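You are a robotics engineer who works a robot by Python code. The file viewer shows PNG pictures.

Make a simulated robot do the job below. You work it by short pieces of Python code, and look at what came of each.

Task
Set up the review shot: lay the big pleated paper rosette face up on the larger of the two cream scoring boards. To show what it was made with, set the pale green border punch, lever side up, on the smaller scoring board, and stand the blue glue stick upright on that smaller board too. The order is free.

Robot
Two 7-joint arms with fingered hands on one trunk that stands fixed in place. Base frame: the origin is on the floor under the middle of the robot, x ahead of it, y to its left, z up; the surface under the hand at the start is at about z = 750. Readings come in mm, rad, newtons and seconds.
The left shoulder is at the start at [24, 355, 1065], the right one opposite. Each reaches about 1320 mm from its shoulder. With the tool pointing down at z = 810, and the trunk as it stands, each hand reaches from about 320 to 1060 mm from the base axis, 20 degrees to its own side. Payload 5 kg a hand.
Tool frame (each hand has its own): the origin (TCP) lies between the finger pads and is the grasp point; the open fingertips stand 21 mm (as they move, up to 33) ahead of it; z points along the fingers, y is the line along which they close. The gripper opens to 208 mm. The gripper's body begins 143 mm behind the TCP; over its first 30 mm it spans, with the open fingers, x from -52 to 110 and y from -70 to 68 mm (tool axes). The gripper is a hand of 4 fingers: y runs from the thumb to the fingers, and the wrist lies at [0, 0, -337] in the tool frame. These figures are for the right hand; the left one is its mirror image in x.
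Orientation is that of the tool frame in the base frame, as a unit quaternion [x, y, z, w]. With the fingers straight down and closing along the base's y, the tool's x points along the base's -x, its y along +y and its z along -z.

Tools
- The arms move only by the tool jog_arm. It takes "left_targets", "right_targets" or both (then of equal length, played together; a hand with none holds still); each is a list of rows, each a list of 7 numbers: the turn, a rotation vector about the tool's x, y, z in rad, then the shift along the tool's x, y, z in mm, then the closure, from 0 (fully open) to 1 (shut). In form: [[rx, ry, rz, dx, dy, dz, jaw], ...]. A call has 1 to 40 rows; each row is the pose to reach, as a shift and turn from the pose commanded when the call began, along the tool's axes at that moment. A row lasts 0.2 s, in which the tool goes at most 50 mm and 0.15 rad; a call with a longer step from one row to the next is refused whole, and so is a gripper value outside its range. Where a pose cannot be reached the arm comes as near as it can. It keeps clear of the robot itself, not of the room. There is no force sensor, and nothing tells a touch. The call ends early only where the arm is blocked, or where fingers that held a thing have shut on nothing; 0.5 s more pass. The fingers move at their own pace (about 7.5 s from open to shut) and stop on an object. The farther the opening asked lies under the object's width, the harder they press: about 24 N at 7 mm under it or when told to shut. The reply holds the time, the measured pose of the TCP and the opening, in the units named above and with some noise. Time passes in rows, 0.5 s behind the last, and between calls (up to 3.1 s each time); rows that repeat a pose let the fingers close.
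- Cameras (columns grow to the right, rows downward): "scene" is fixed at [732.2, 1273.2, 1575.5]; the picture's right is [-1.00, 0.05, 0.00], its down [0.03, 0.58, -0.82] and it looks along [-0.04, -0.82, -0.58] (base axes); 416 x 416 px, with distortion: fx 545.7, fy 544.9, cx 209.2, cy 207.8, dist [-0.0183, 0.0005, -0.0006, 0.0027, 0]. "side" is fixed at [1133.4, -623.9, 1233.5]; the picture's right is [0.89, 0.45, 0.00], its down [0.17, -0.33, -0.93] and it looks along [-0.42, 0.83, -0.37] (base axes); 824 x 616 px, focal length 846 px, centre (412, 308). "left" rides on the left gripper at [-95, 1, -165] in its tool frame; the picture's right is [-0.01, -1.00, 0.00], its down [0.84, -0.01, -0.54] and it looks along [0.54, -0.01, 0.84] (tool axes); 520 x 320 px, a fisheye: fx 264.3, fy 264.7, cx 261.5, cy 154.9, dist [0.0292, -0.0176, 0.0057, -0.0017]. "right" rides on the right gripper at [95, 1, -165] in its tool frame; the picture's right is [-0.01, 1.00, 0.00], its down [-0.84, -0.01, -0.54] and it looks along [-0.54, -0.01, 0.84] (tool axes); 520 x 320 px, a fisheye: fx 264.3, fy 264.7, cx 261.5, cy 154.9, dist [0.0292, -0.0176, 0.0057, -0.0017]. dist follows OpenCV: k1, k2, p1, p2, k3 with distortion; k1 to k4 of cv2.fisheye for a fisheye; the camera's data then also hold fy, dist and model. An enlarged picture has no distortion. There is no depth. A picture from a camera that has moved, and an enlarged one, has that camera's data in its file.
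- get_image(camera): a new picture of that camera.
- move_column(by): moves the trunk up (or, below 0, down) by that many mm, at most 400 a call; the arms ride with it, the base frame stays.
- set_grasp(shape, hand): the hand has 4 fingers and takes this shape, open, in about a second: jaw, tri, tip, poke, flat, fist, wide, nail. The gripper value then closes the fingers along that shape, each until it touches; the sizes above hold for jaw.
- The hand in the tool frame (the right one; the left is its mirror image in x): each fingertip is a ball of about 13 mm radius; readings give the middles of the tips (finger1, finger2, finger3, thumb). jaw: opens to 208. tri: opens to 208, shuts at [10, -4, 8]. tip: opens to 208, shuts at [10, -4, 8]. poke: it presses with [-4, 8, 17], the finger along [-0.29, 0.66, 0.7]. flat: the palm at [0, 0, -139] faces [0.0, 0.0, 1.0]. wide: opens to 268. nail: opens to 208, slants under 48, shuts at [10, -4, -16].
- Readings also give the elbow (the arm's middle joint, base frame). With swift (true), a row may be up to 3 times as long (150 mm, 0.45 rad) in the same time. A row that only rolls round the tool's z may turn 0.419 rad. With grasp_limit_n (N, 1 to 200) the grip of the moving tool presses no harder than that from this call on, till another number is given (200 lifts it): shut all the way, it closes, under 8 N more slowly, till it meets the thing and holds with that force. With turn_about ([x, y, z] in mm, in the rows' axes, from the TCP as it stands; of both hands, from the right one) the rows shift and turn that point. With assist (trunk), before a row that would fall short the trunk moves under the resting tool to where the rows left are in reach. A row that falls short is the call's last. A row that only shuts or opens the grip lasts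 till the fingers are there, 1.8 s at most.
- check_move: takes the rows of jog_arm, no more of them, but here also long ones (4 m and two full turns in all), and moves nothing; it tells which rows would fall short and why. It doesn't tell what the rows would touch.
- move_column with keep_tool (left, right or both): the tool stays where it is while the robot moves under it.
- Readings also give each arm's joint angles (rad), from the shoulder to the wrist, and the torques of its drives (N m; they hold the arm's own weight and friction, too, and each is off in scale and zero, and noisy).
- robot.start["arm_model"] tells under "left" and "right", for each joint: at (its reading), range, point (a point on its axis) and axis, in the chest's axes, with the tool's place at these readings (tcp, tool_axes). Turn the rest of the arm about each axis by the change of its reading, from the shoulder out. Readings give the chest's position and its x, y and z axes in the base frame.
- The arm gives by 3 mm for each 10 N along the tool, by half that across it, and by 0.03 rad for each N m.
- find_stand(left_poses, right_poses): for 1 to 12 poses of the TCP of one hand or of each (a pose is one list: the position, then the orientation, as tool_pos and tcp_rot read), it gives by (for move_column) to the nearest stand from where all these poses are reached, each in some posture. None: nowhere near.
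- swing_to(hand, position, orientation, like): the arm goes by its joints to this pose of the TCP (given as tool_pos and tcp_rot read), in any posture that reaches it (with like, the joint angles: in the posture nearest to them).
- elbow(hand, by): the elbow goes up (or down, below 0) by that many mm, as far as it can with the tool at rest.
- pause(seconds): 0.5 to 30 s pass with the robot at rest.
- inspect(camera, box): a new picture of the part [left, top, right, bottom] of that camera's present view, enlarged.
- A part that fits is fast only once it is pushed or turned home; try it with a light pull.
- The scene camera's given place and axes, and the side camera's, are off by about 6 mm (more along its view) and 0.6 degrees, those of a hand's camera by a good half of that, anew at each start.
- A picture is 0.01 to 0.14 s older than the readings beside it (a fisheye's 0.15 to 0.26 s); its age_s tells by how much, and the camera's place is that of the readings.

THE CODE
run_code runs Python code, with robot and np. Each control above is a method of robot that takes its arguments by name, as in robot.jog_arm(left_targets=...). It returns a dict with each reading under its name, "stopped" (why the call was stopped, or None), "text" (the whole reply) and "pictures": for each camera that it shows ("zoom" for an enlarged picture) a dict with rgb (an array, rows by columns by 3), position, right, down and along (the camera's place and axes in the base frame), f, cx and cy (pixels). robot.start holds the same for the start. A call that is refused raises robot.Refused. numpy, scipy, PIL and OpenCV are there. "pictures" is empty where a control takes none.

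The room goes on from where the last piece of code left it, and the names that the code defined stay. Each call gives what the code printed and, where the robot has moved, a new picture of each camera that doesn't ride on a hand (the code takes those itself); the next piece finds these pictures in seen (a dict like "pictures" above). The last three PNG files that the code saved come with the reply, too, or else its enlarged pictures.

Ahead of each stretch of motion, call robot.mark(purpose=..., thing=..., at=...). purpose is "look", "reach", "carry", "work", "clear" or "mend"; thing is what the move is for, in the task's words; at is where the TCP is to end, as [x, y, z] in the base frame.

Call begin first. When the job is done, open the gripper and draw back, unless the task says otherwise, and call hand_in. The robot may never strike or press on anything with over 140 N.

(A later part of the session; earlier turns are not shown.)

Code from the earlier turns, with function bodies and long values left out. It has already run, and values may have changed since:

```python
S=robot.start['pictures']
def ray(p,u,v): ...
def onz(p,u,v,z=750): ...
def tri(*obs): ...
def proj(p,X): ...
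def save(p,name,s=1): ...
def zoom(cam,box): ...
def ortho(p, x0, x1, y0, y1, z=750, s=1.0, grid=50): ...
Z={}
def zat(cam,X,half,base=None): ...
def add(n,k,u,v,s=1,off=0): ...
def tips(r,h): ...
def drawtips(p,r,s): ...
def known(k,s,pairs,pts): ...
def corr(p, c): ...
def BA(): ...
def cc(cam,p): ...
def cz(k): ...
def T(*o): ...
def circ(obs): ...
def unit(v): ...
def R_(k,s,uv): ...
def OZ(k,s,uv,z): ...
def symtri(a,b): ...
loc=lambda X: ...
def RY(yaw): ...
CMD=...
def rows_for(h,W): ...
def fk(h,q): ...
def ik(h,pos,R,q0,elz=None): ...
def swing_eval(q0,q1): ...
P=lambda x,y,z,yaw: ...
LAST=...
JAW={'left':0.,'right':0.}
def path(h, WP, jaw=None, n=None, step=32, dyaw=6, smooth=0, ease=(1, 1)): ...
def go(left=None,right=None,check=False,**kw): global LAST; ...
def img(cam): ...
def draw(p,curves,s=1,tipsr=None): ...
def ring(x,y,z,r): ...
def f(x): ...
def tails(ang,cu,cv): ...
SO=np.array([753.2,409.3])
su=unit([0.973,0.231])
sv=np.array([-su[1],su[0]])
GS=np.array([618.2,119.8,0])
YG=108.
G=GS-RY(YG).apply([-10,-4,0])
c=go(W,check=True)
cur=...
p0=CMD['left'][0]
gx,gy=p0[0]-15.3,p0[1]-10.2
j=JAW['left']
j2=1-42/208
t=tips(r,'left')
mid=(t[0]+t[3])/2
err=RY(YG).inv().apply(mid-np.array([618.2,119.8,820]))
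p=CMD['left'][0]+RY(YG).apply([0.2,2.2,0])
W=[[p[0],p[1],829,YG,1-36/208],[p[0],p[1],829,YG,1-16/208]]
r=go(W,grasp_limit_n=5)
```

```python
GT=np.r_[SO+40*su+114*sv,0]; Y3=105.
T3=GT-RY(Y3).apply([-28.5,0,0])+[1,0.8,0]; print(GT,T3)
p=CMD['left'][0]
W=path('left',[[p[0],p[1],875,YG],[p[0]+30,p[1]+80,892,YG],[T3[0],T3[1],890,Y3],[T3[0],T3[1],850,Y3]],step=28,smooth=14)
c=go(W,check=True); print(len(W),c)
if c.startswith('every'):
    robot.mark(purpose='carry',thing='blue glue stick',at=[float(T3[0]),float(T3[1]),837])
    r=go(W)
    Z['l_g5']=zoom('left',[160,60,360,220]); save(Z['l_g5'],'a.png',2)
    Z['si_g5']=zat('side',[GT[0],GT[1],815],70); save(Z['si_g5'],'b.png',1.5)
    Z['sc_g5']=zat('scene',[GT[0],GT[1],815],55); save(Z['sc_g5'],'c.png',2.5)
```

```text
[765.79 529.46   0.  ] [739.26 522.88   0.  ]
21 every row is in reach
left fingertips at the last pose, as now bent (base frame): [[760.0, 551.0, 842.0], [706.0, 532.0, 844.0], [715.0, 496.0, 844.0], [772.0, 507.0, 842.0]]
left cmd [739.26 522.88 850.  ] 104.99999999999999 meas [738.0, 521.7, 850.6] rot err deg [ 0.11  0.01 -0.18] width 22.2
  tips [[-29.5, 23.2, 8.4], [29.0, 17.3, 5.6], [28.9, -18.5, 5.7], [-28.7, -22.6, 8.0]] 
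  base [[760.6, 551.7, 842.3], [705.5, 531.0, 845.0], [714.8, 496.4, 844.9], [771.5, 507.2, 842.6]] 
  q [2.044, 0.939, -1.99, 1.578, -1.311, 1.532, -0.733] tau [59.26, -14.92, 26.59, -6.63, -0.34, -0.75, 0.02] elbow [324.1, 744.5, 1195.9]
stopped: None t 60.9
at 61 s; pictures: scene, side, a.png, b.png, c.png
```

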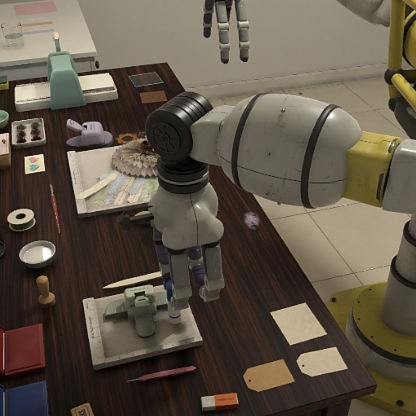

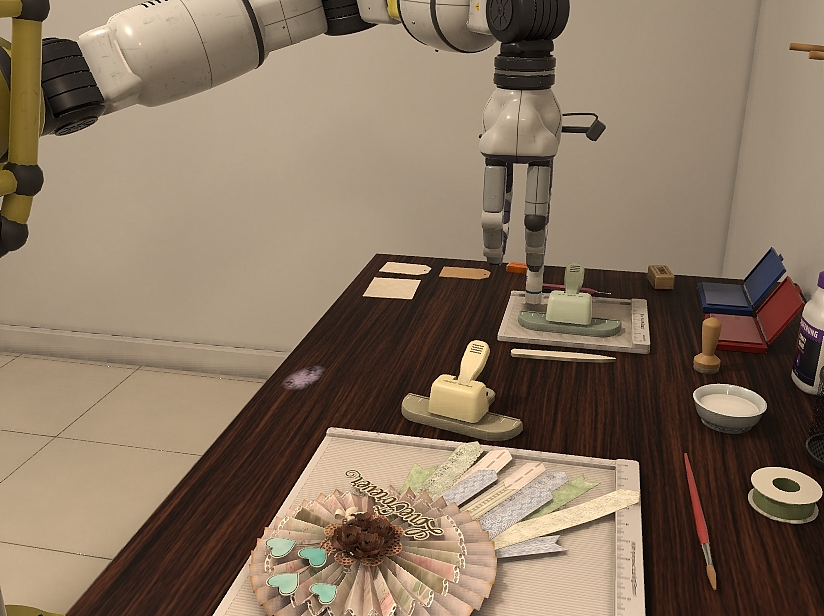

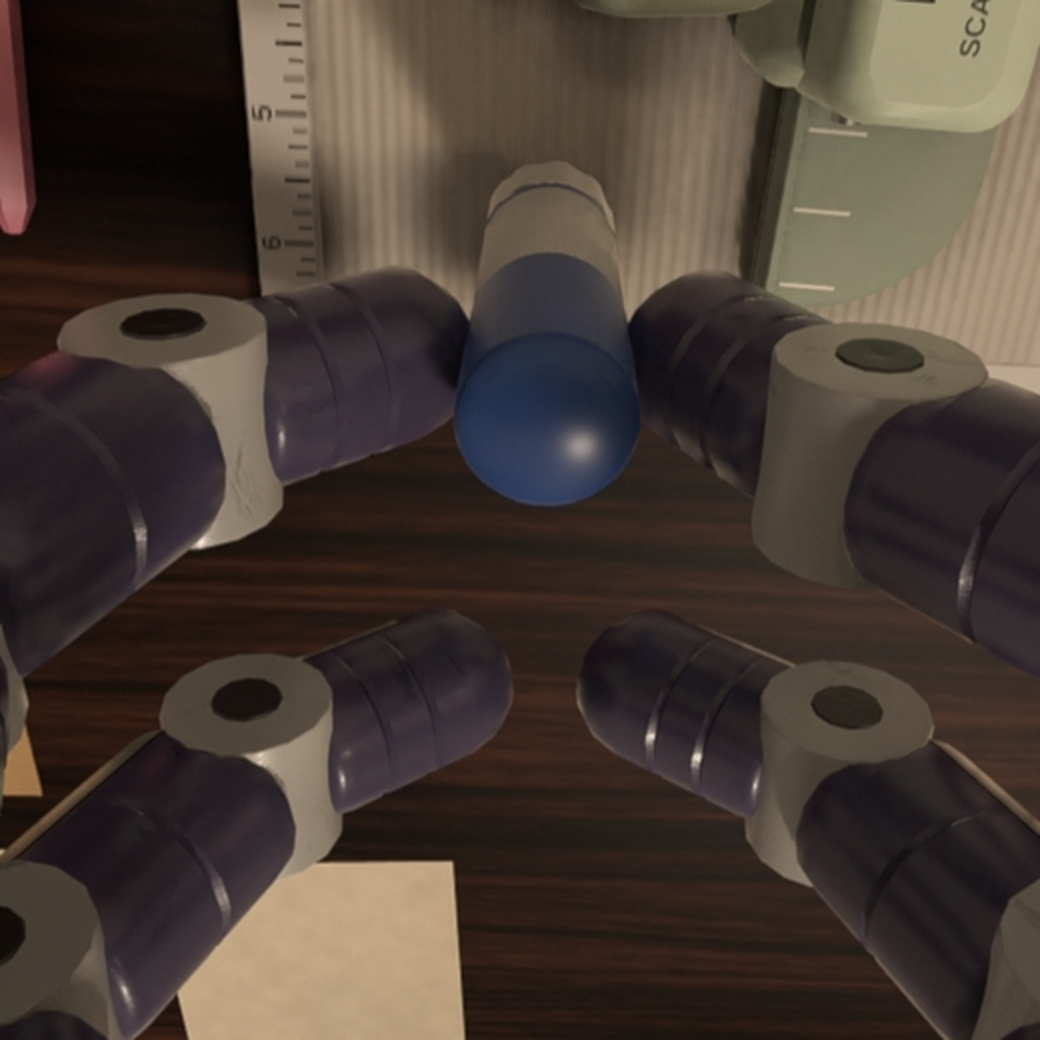

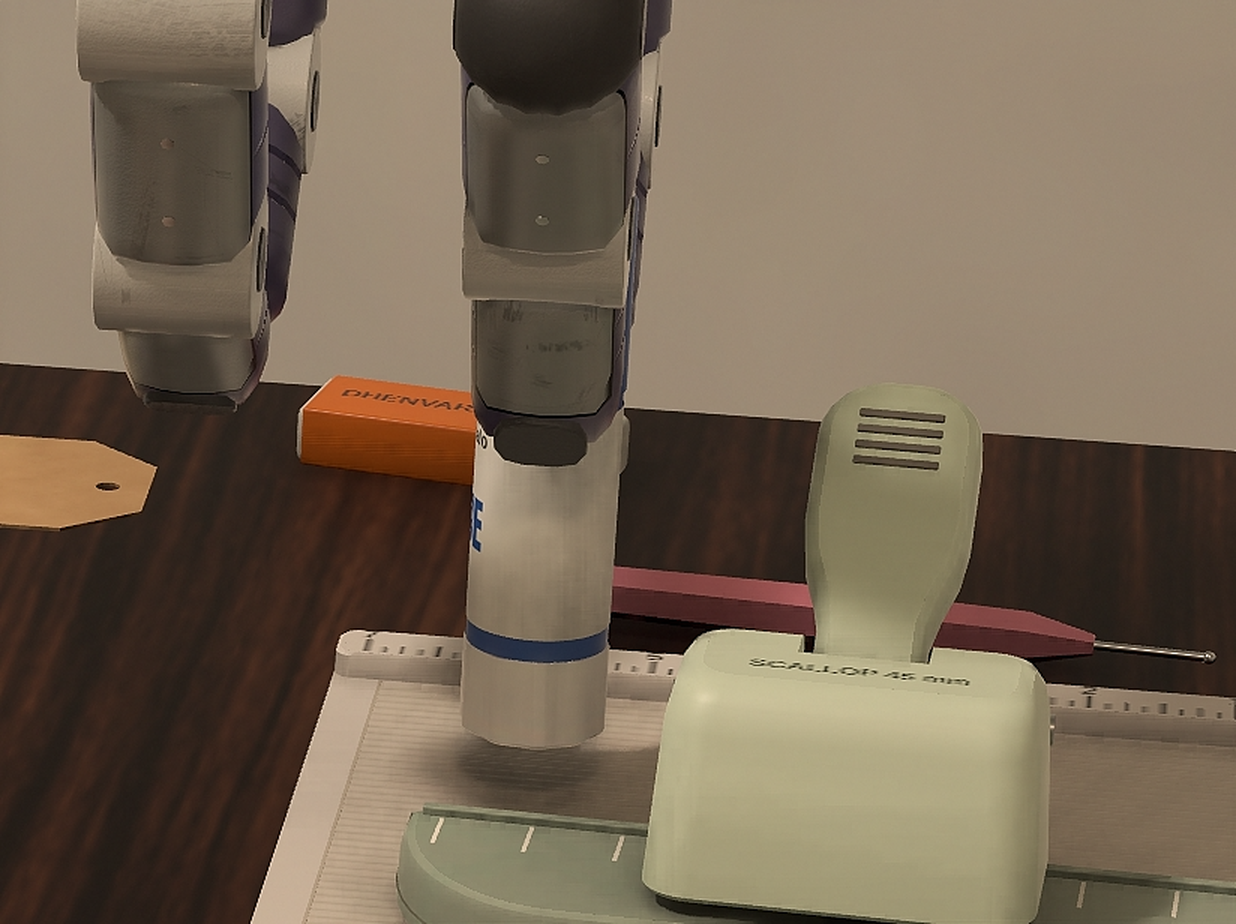

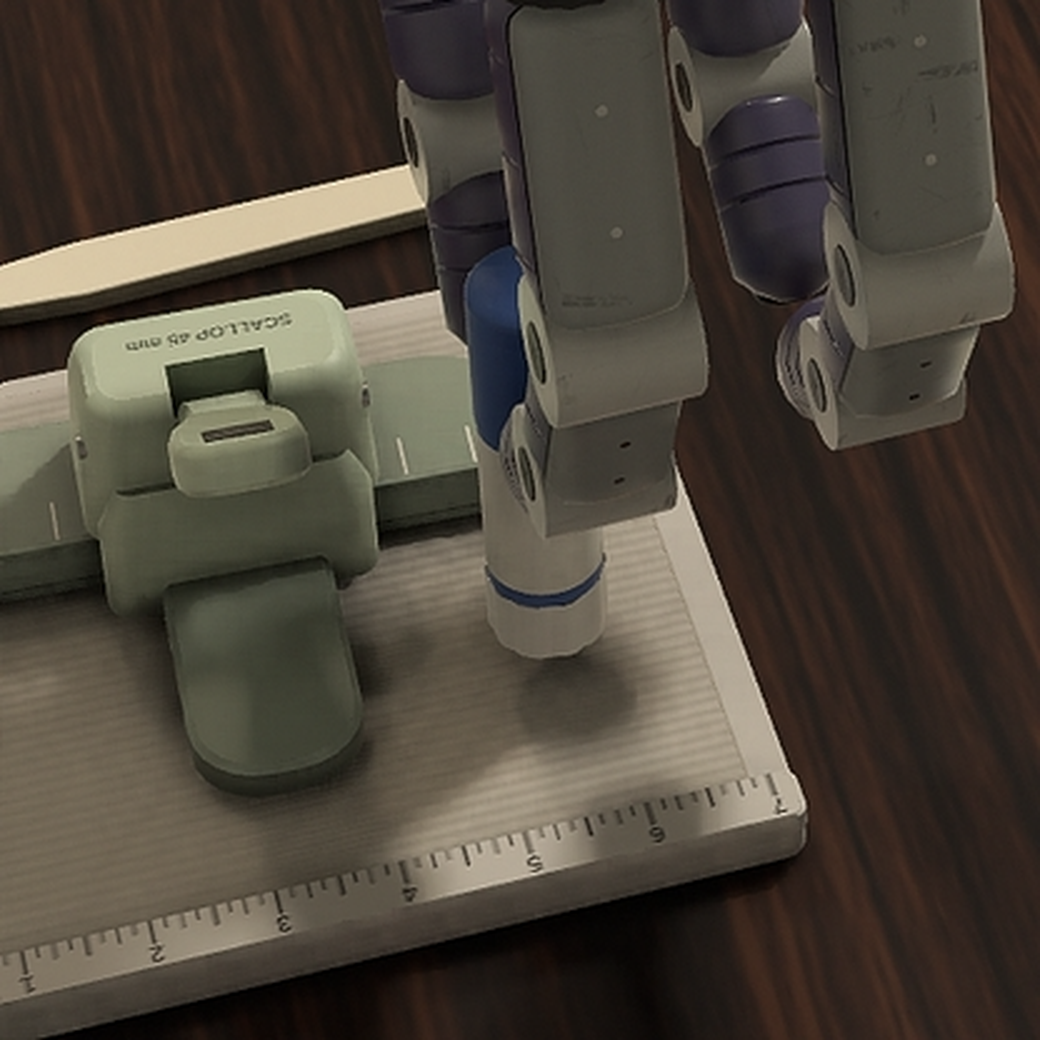

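```python
Bt=T(('sc_g5',2.5,(547,619)),('si_g5',1.5,(534,724))); print(Bt)
x,y,_=CMD['left'][0]; j=JAW['left']; zf=837.0
robot.mark(purpose='carry',thing='blue glue stick',at=[float(x),float(y),zf])
r=go([[x,y,z,Y3,j] for z in (845,841,838.3,zf)])
if r['stopped'] is None and r['left_tool_pos'][2]<839.5:
    robot.mark(purpose='clear',thing='blue glue stick',at=[620,500,1010])
    W=[[x,y,zf,Y3,1-52/208]]+path('left',[[x,y,925,Y3],[620,500,1010,Y3]],jaw=0.,n=20,smooth=15)
    r=go(W)
Z['si_f']=zat('side',[835,510,800],90); save(Z['si_f'],'a.png',1.5)
Z['sc_f']=zat('scene',[835,510,790],68); save(Z['sc_f'],'b.png',2.5)
Z['sc_f2']=zoom('scene',[0,50,366,416]); save(Z['sc_f2'],'c.png',2.5)
```

```text
(array([765.7, 527.7, 771.6]), [0.2, 0.2])
left cmd [739.26 522.88 837.  ] 105.0 meas [738.1, 521.9, 838.9] rot err deg [ 0.11  0.01 -0.18] width 22.2
  tips [[-29.5, 23.2, 8.4], [29.0, 17.3, 5.6], [28.9, -18.5, 5.7], [-28.7, -22.6, 8.0]] 
  base [[760.7, 551.9, 830.6], [705.6, 531.2, 833.3], [714.9, 496.6, 833.2], [771.6, 507.4, 830.9]] 
  q [2.028, 0.944, -1.99, 1.585, -1.319, 1.518, -0.73] tau [58.32, -13.96, 26.11, -6.38, -0.42, -0.65, -0.01] elbow [324.3, 747.6, 1190.2]
stopped: None t 61.9
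left cmd [ 620.  500. 1010.] 105.00000000000001 meas [619.1, 497.5, 1010.5] rot err deg [ 0.01 -0.11  0.06] width 207.2
  tips [[-29.3, 117.7, 7.7], [29.2, 115.9, 8.1], [28.4, -117.1, 8.1], [-29.8, -116.8, 7.3]] 
  base [[616.8, 618.8, 1002.8], [560.8, 601.8, 1002.3], [622.1, 377.0, 1002.4], [678.2, 392.5, 1003.3]] 
  q [2.288, 1.04, -1.911, 1.784, -1.176, 1.765, -0.586] tau [47.97, -22.82, 24.34, -9.09, -0.18, -0.67, -0.12] elbow [251.9, 777.7, 1243.8]
stopped: None t 67.3
at 67 s; pictures: scene, side, a.png, b.png, c.png
```

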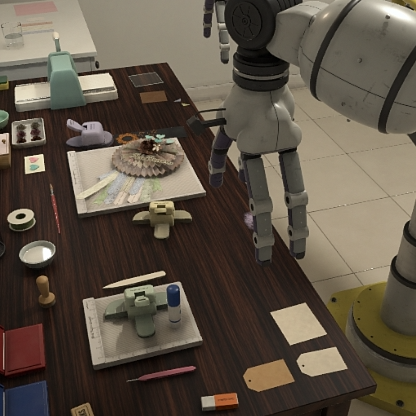

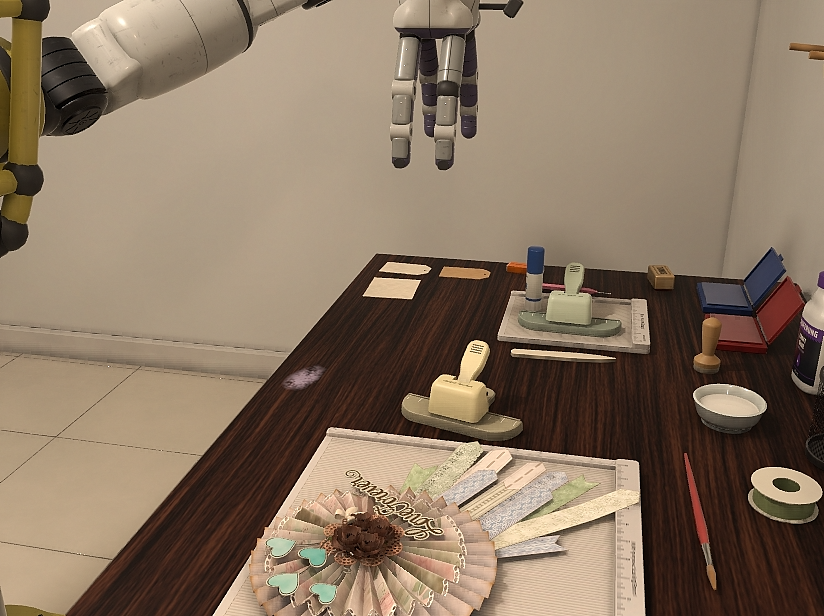

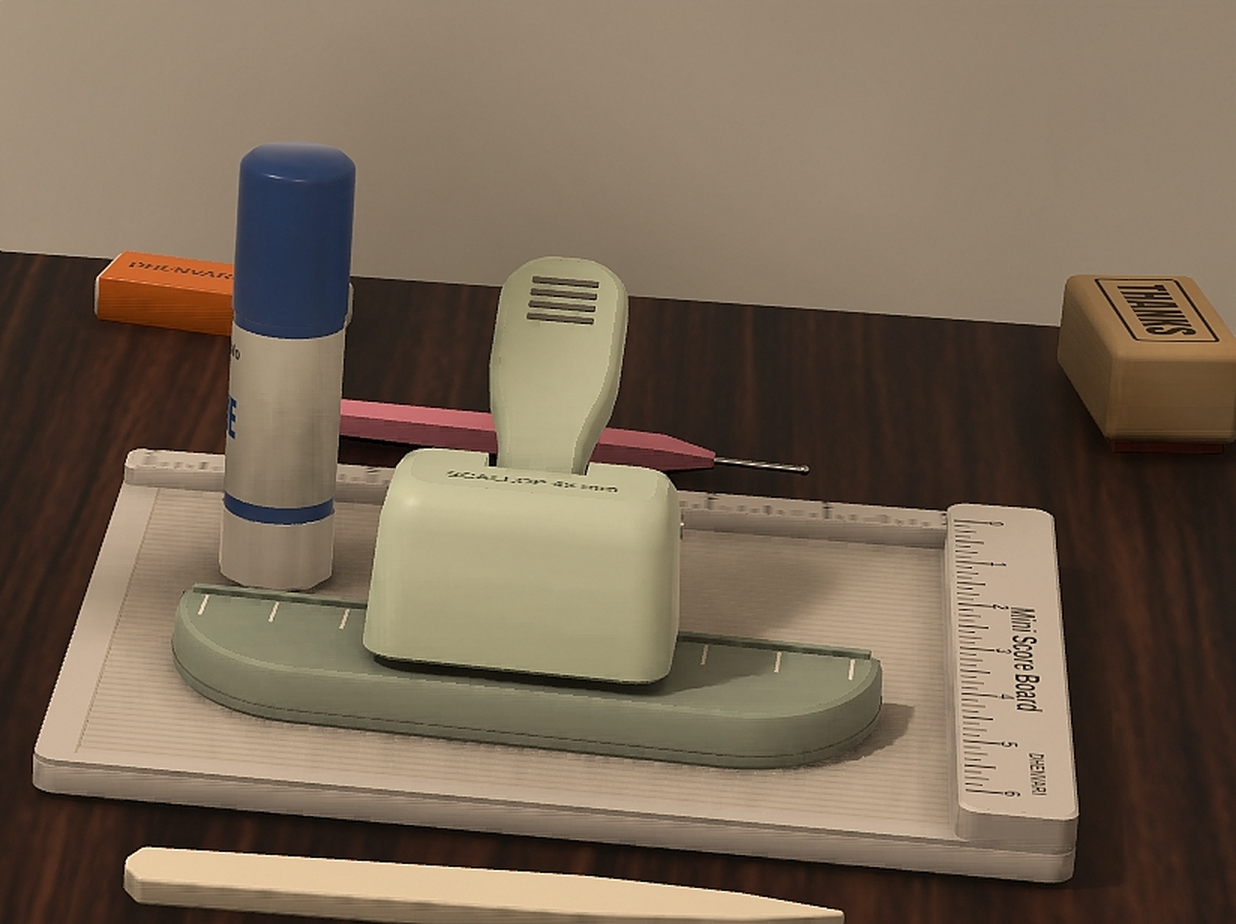

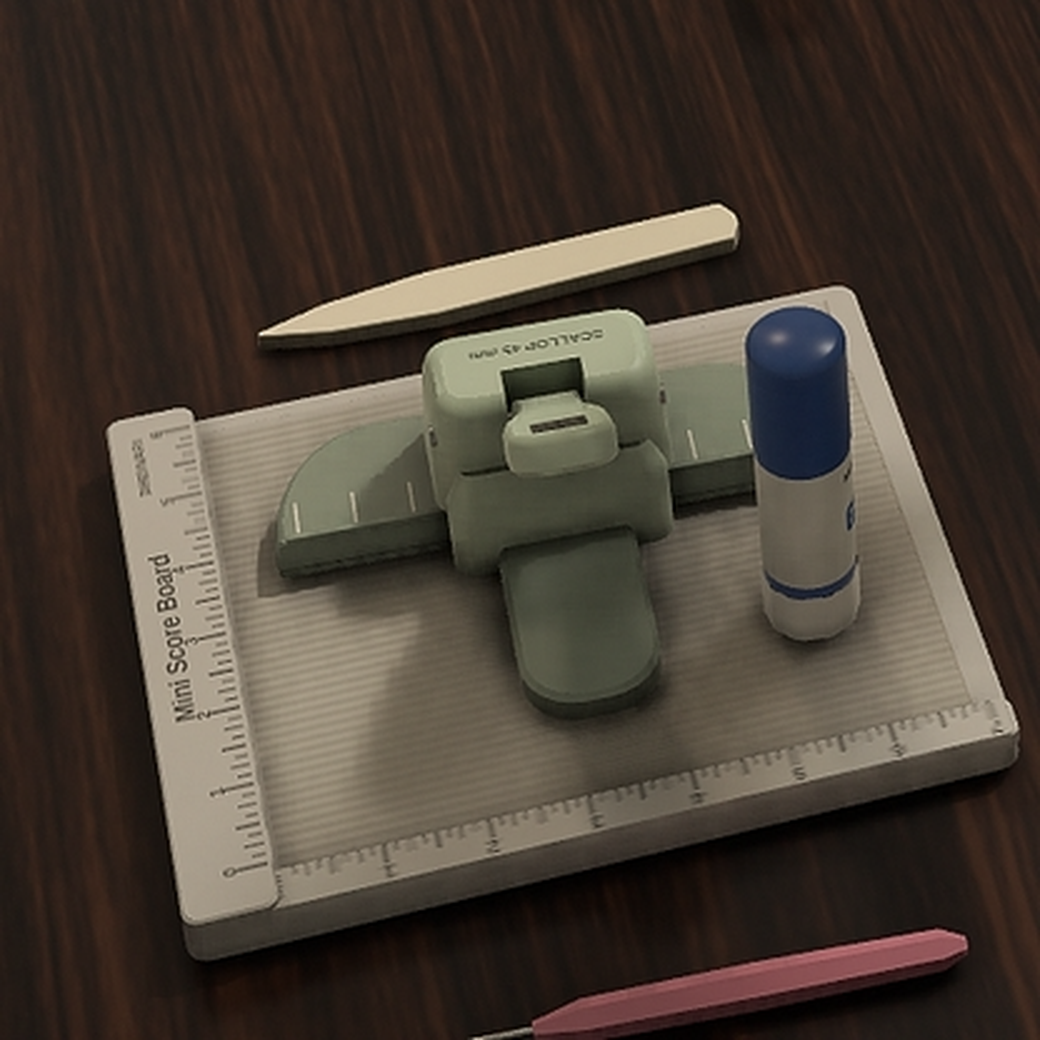

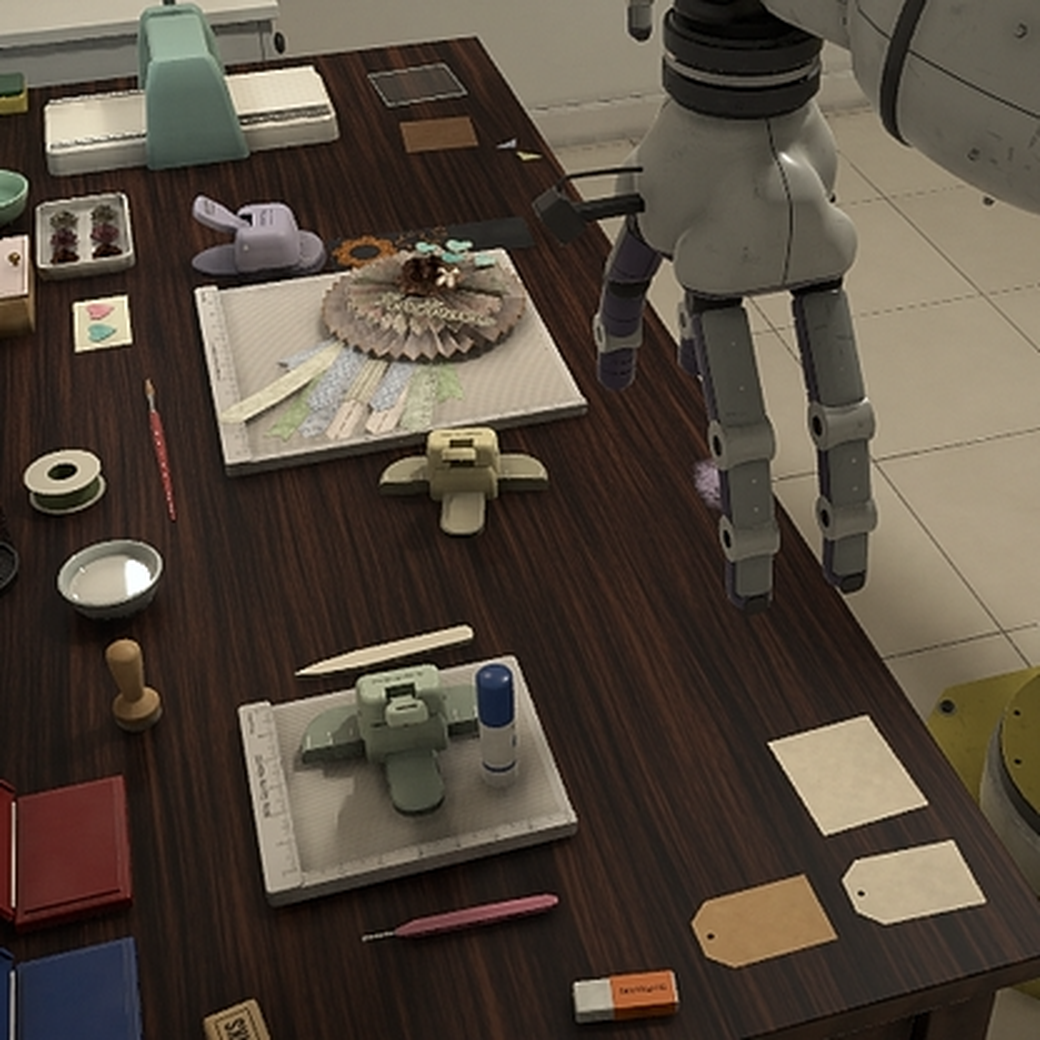

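```python
top=T(('sc_f',2.5,(795,337)),('si_f',1.5,(298,156))); bot=T(('sc_f',2.5,(811,610)),('si_f',1.5,(276,571))); d=top[0]-bot[0]
print(top,bot,'tilt',np.degrees(np.arctan2(np.linalg.norm(d[:2]),d[2])))
for cam,s_,nm in (('scene',2.2,'a.png'),('side',1.2,'b.png')):
    a=S[cam]['rgb'].astype(float); b=img(cam)['rgb'].astype(float); b*=np.median(a/(b+1),axis=(0,1))
    save(np.clip(np.abs(a-b)*2.5,0,255).astype(np.uint8),nm,s_)
```

```text
(array([765.6, 527.5, 856.2]), [0.1, 0.1]) (array([765.7, 528.4, 759.7]), [0.4, 0.4]) tilt 0.5376374323529023
at 67 s; pictures: a.png, b.png
```

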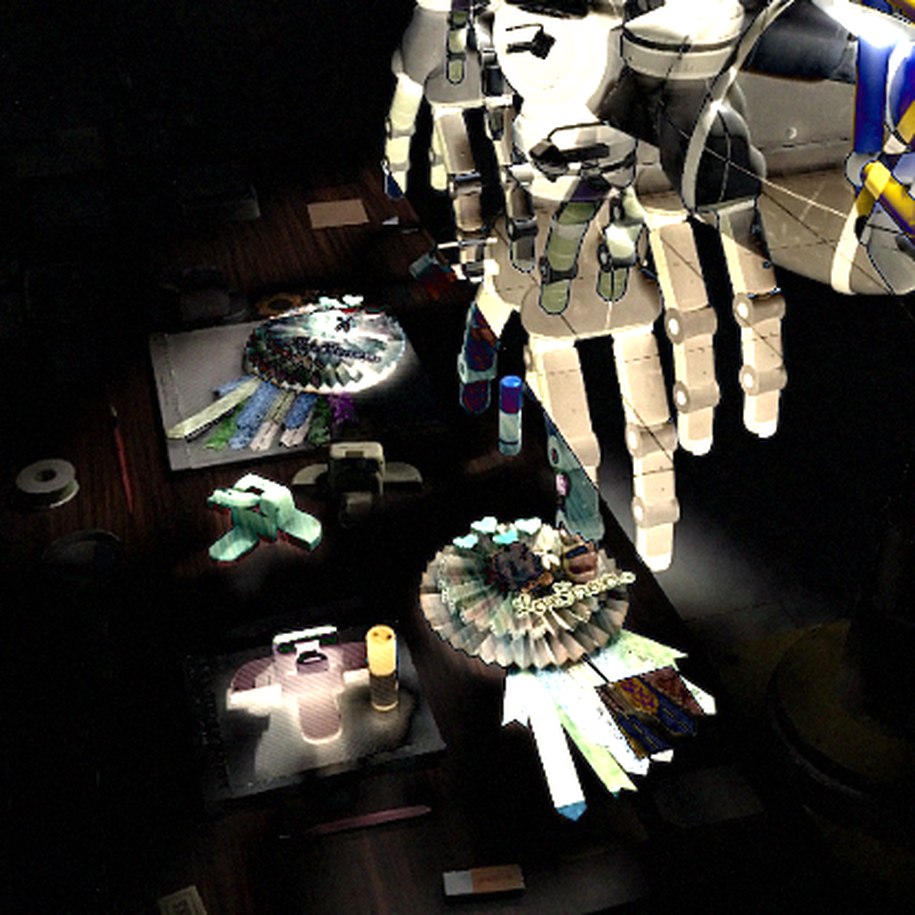

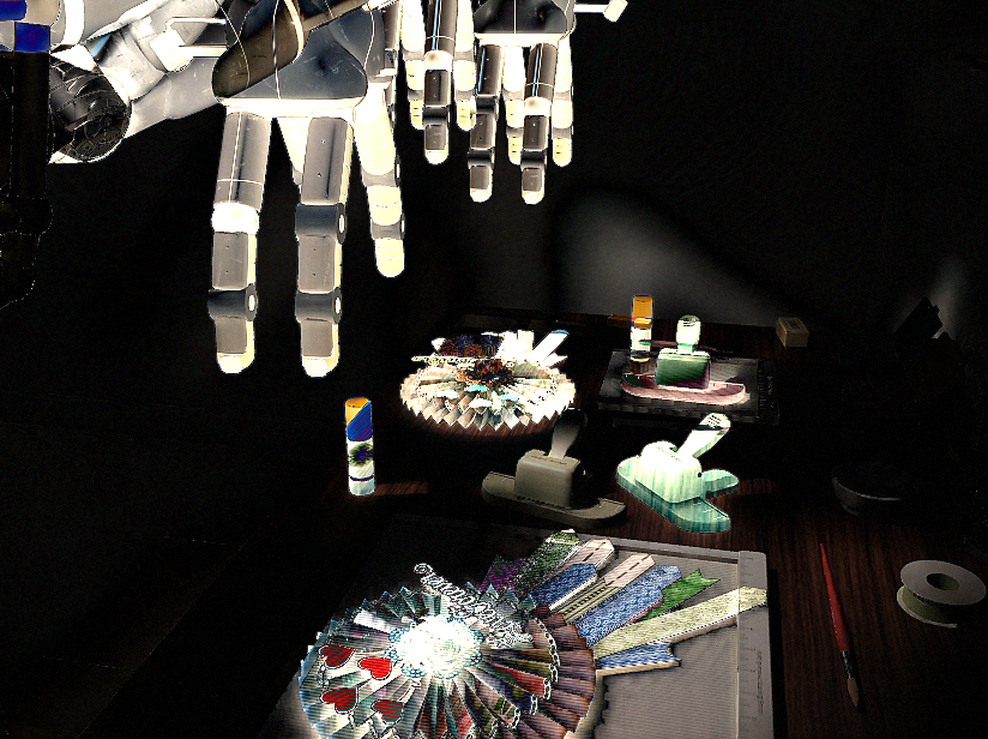

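Request:
hand_in()

```text
Handed in.
```

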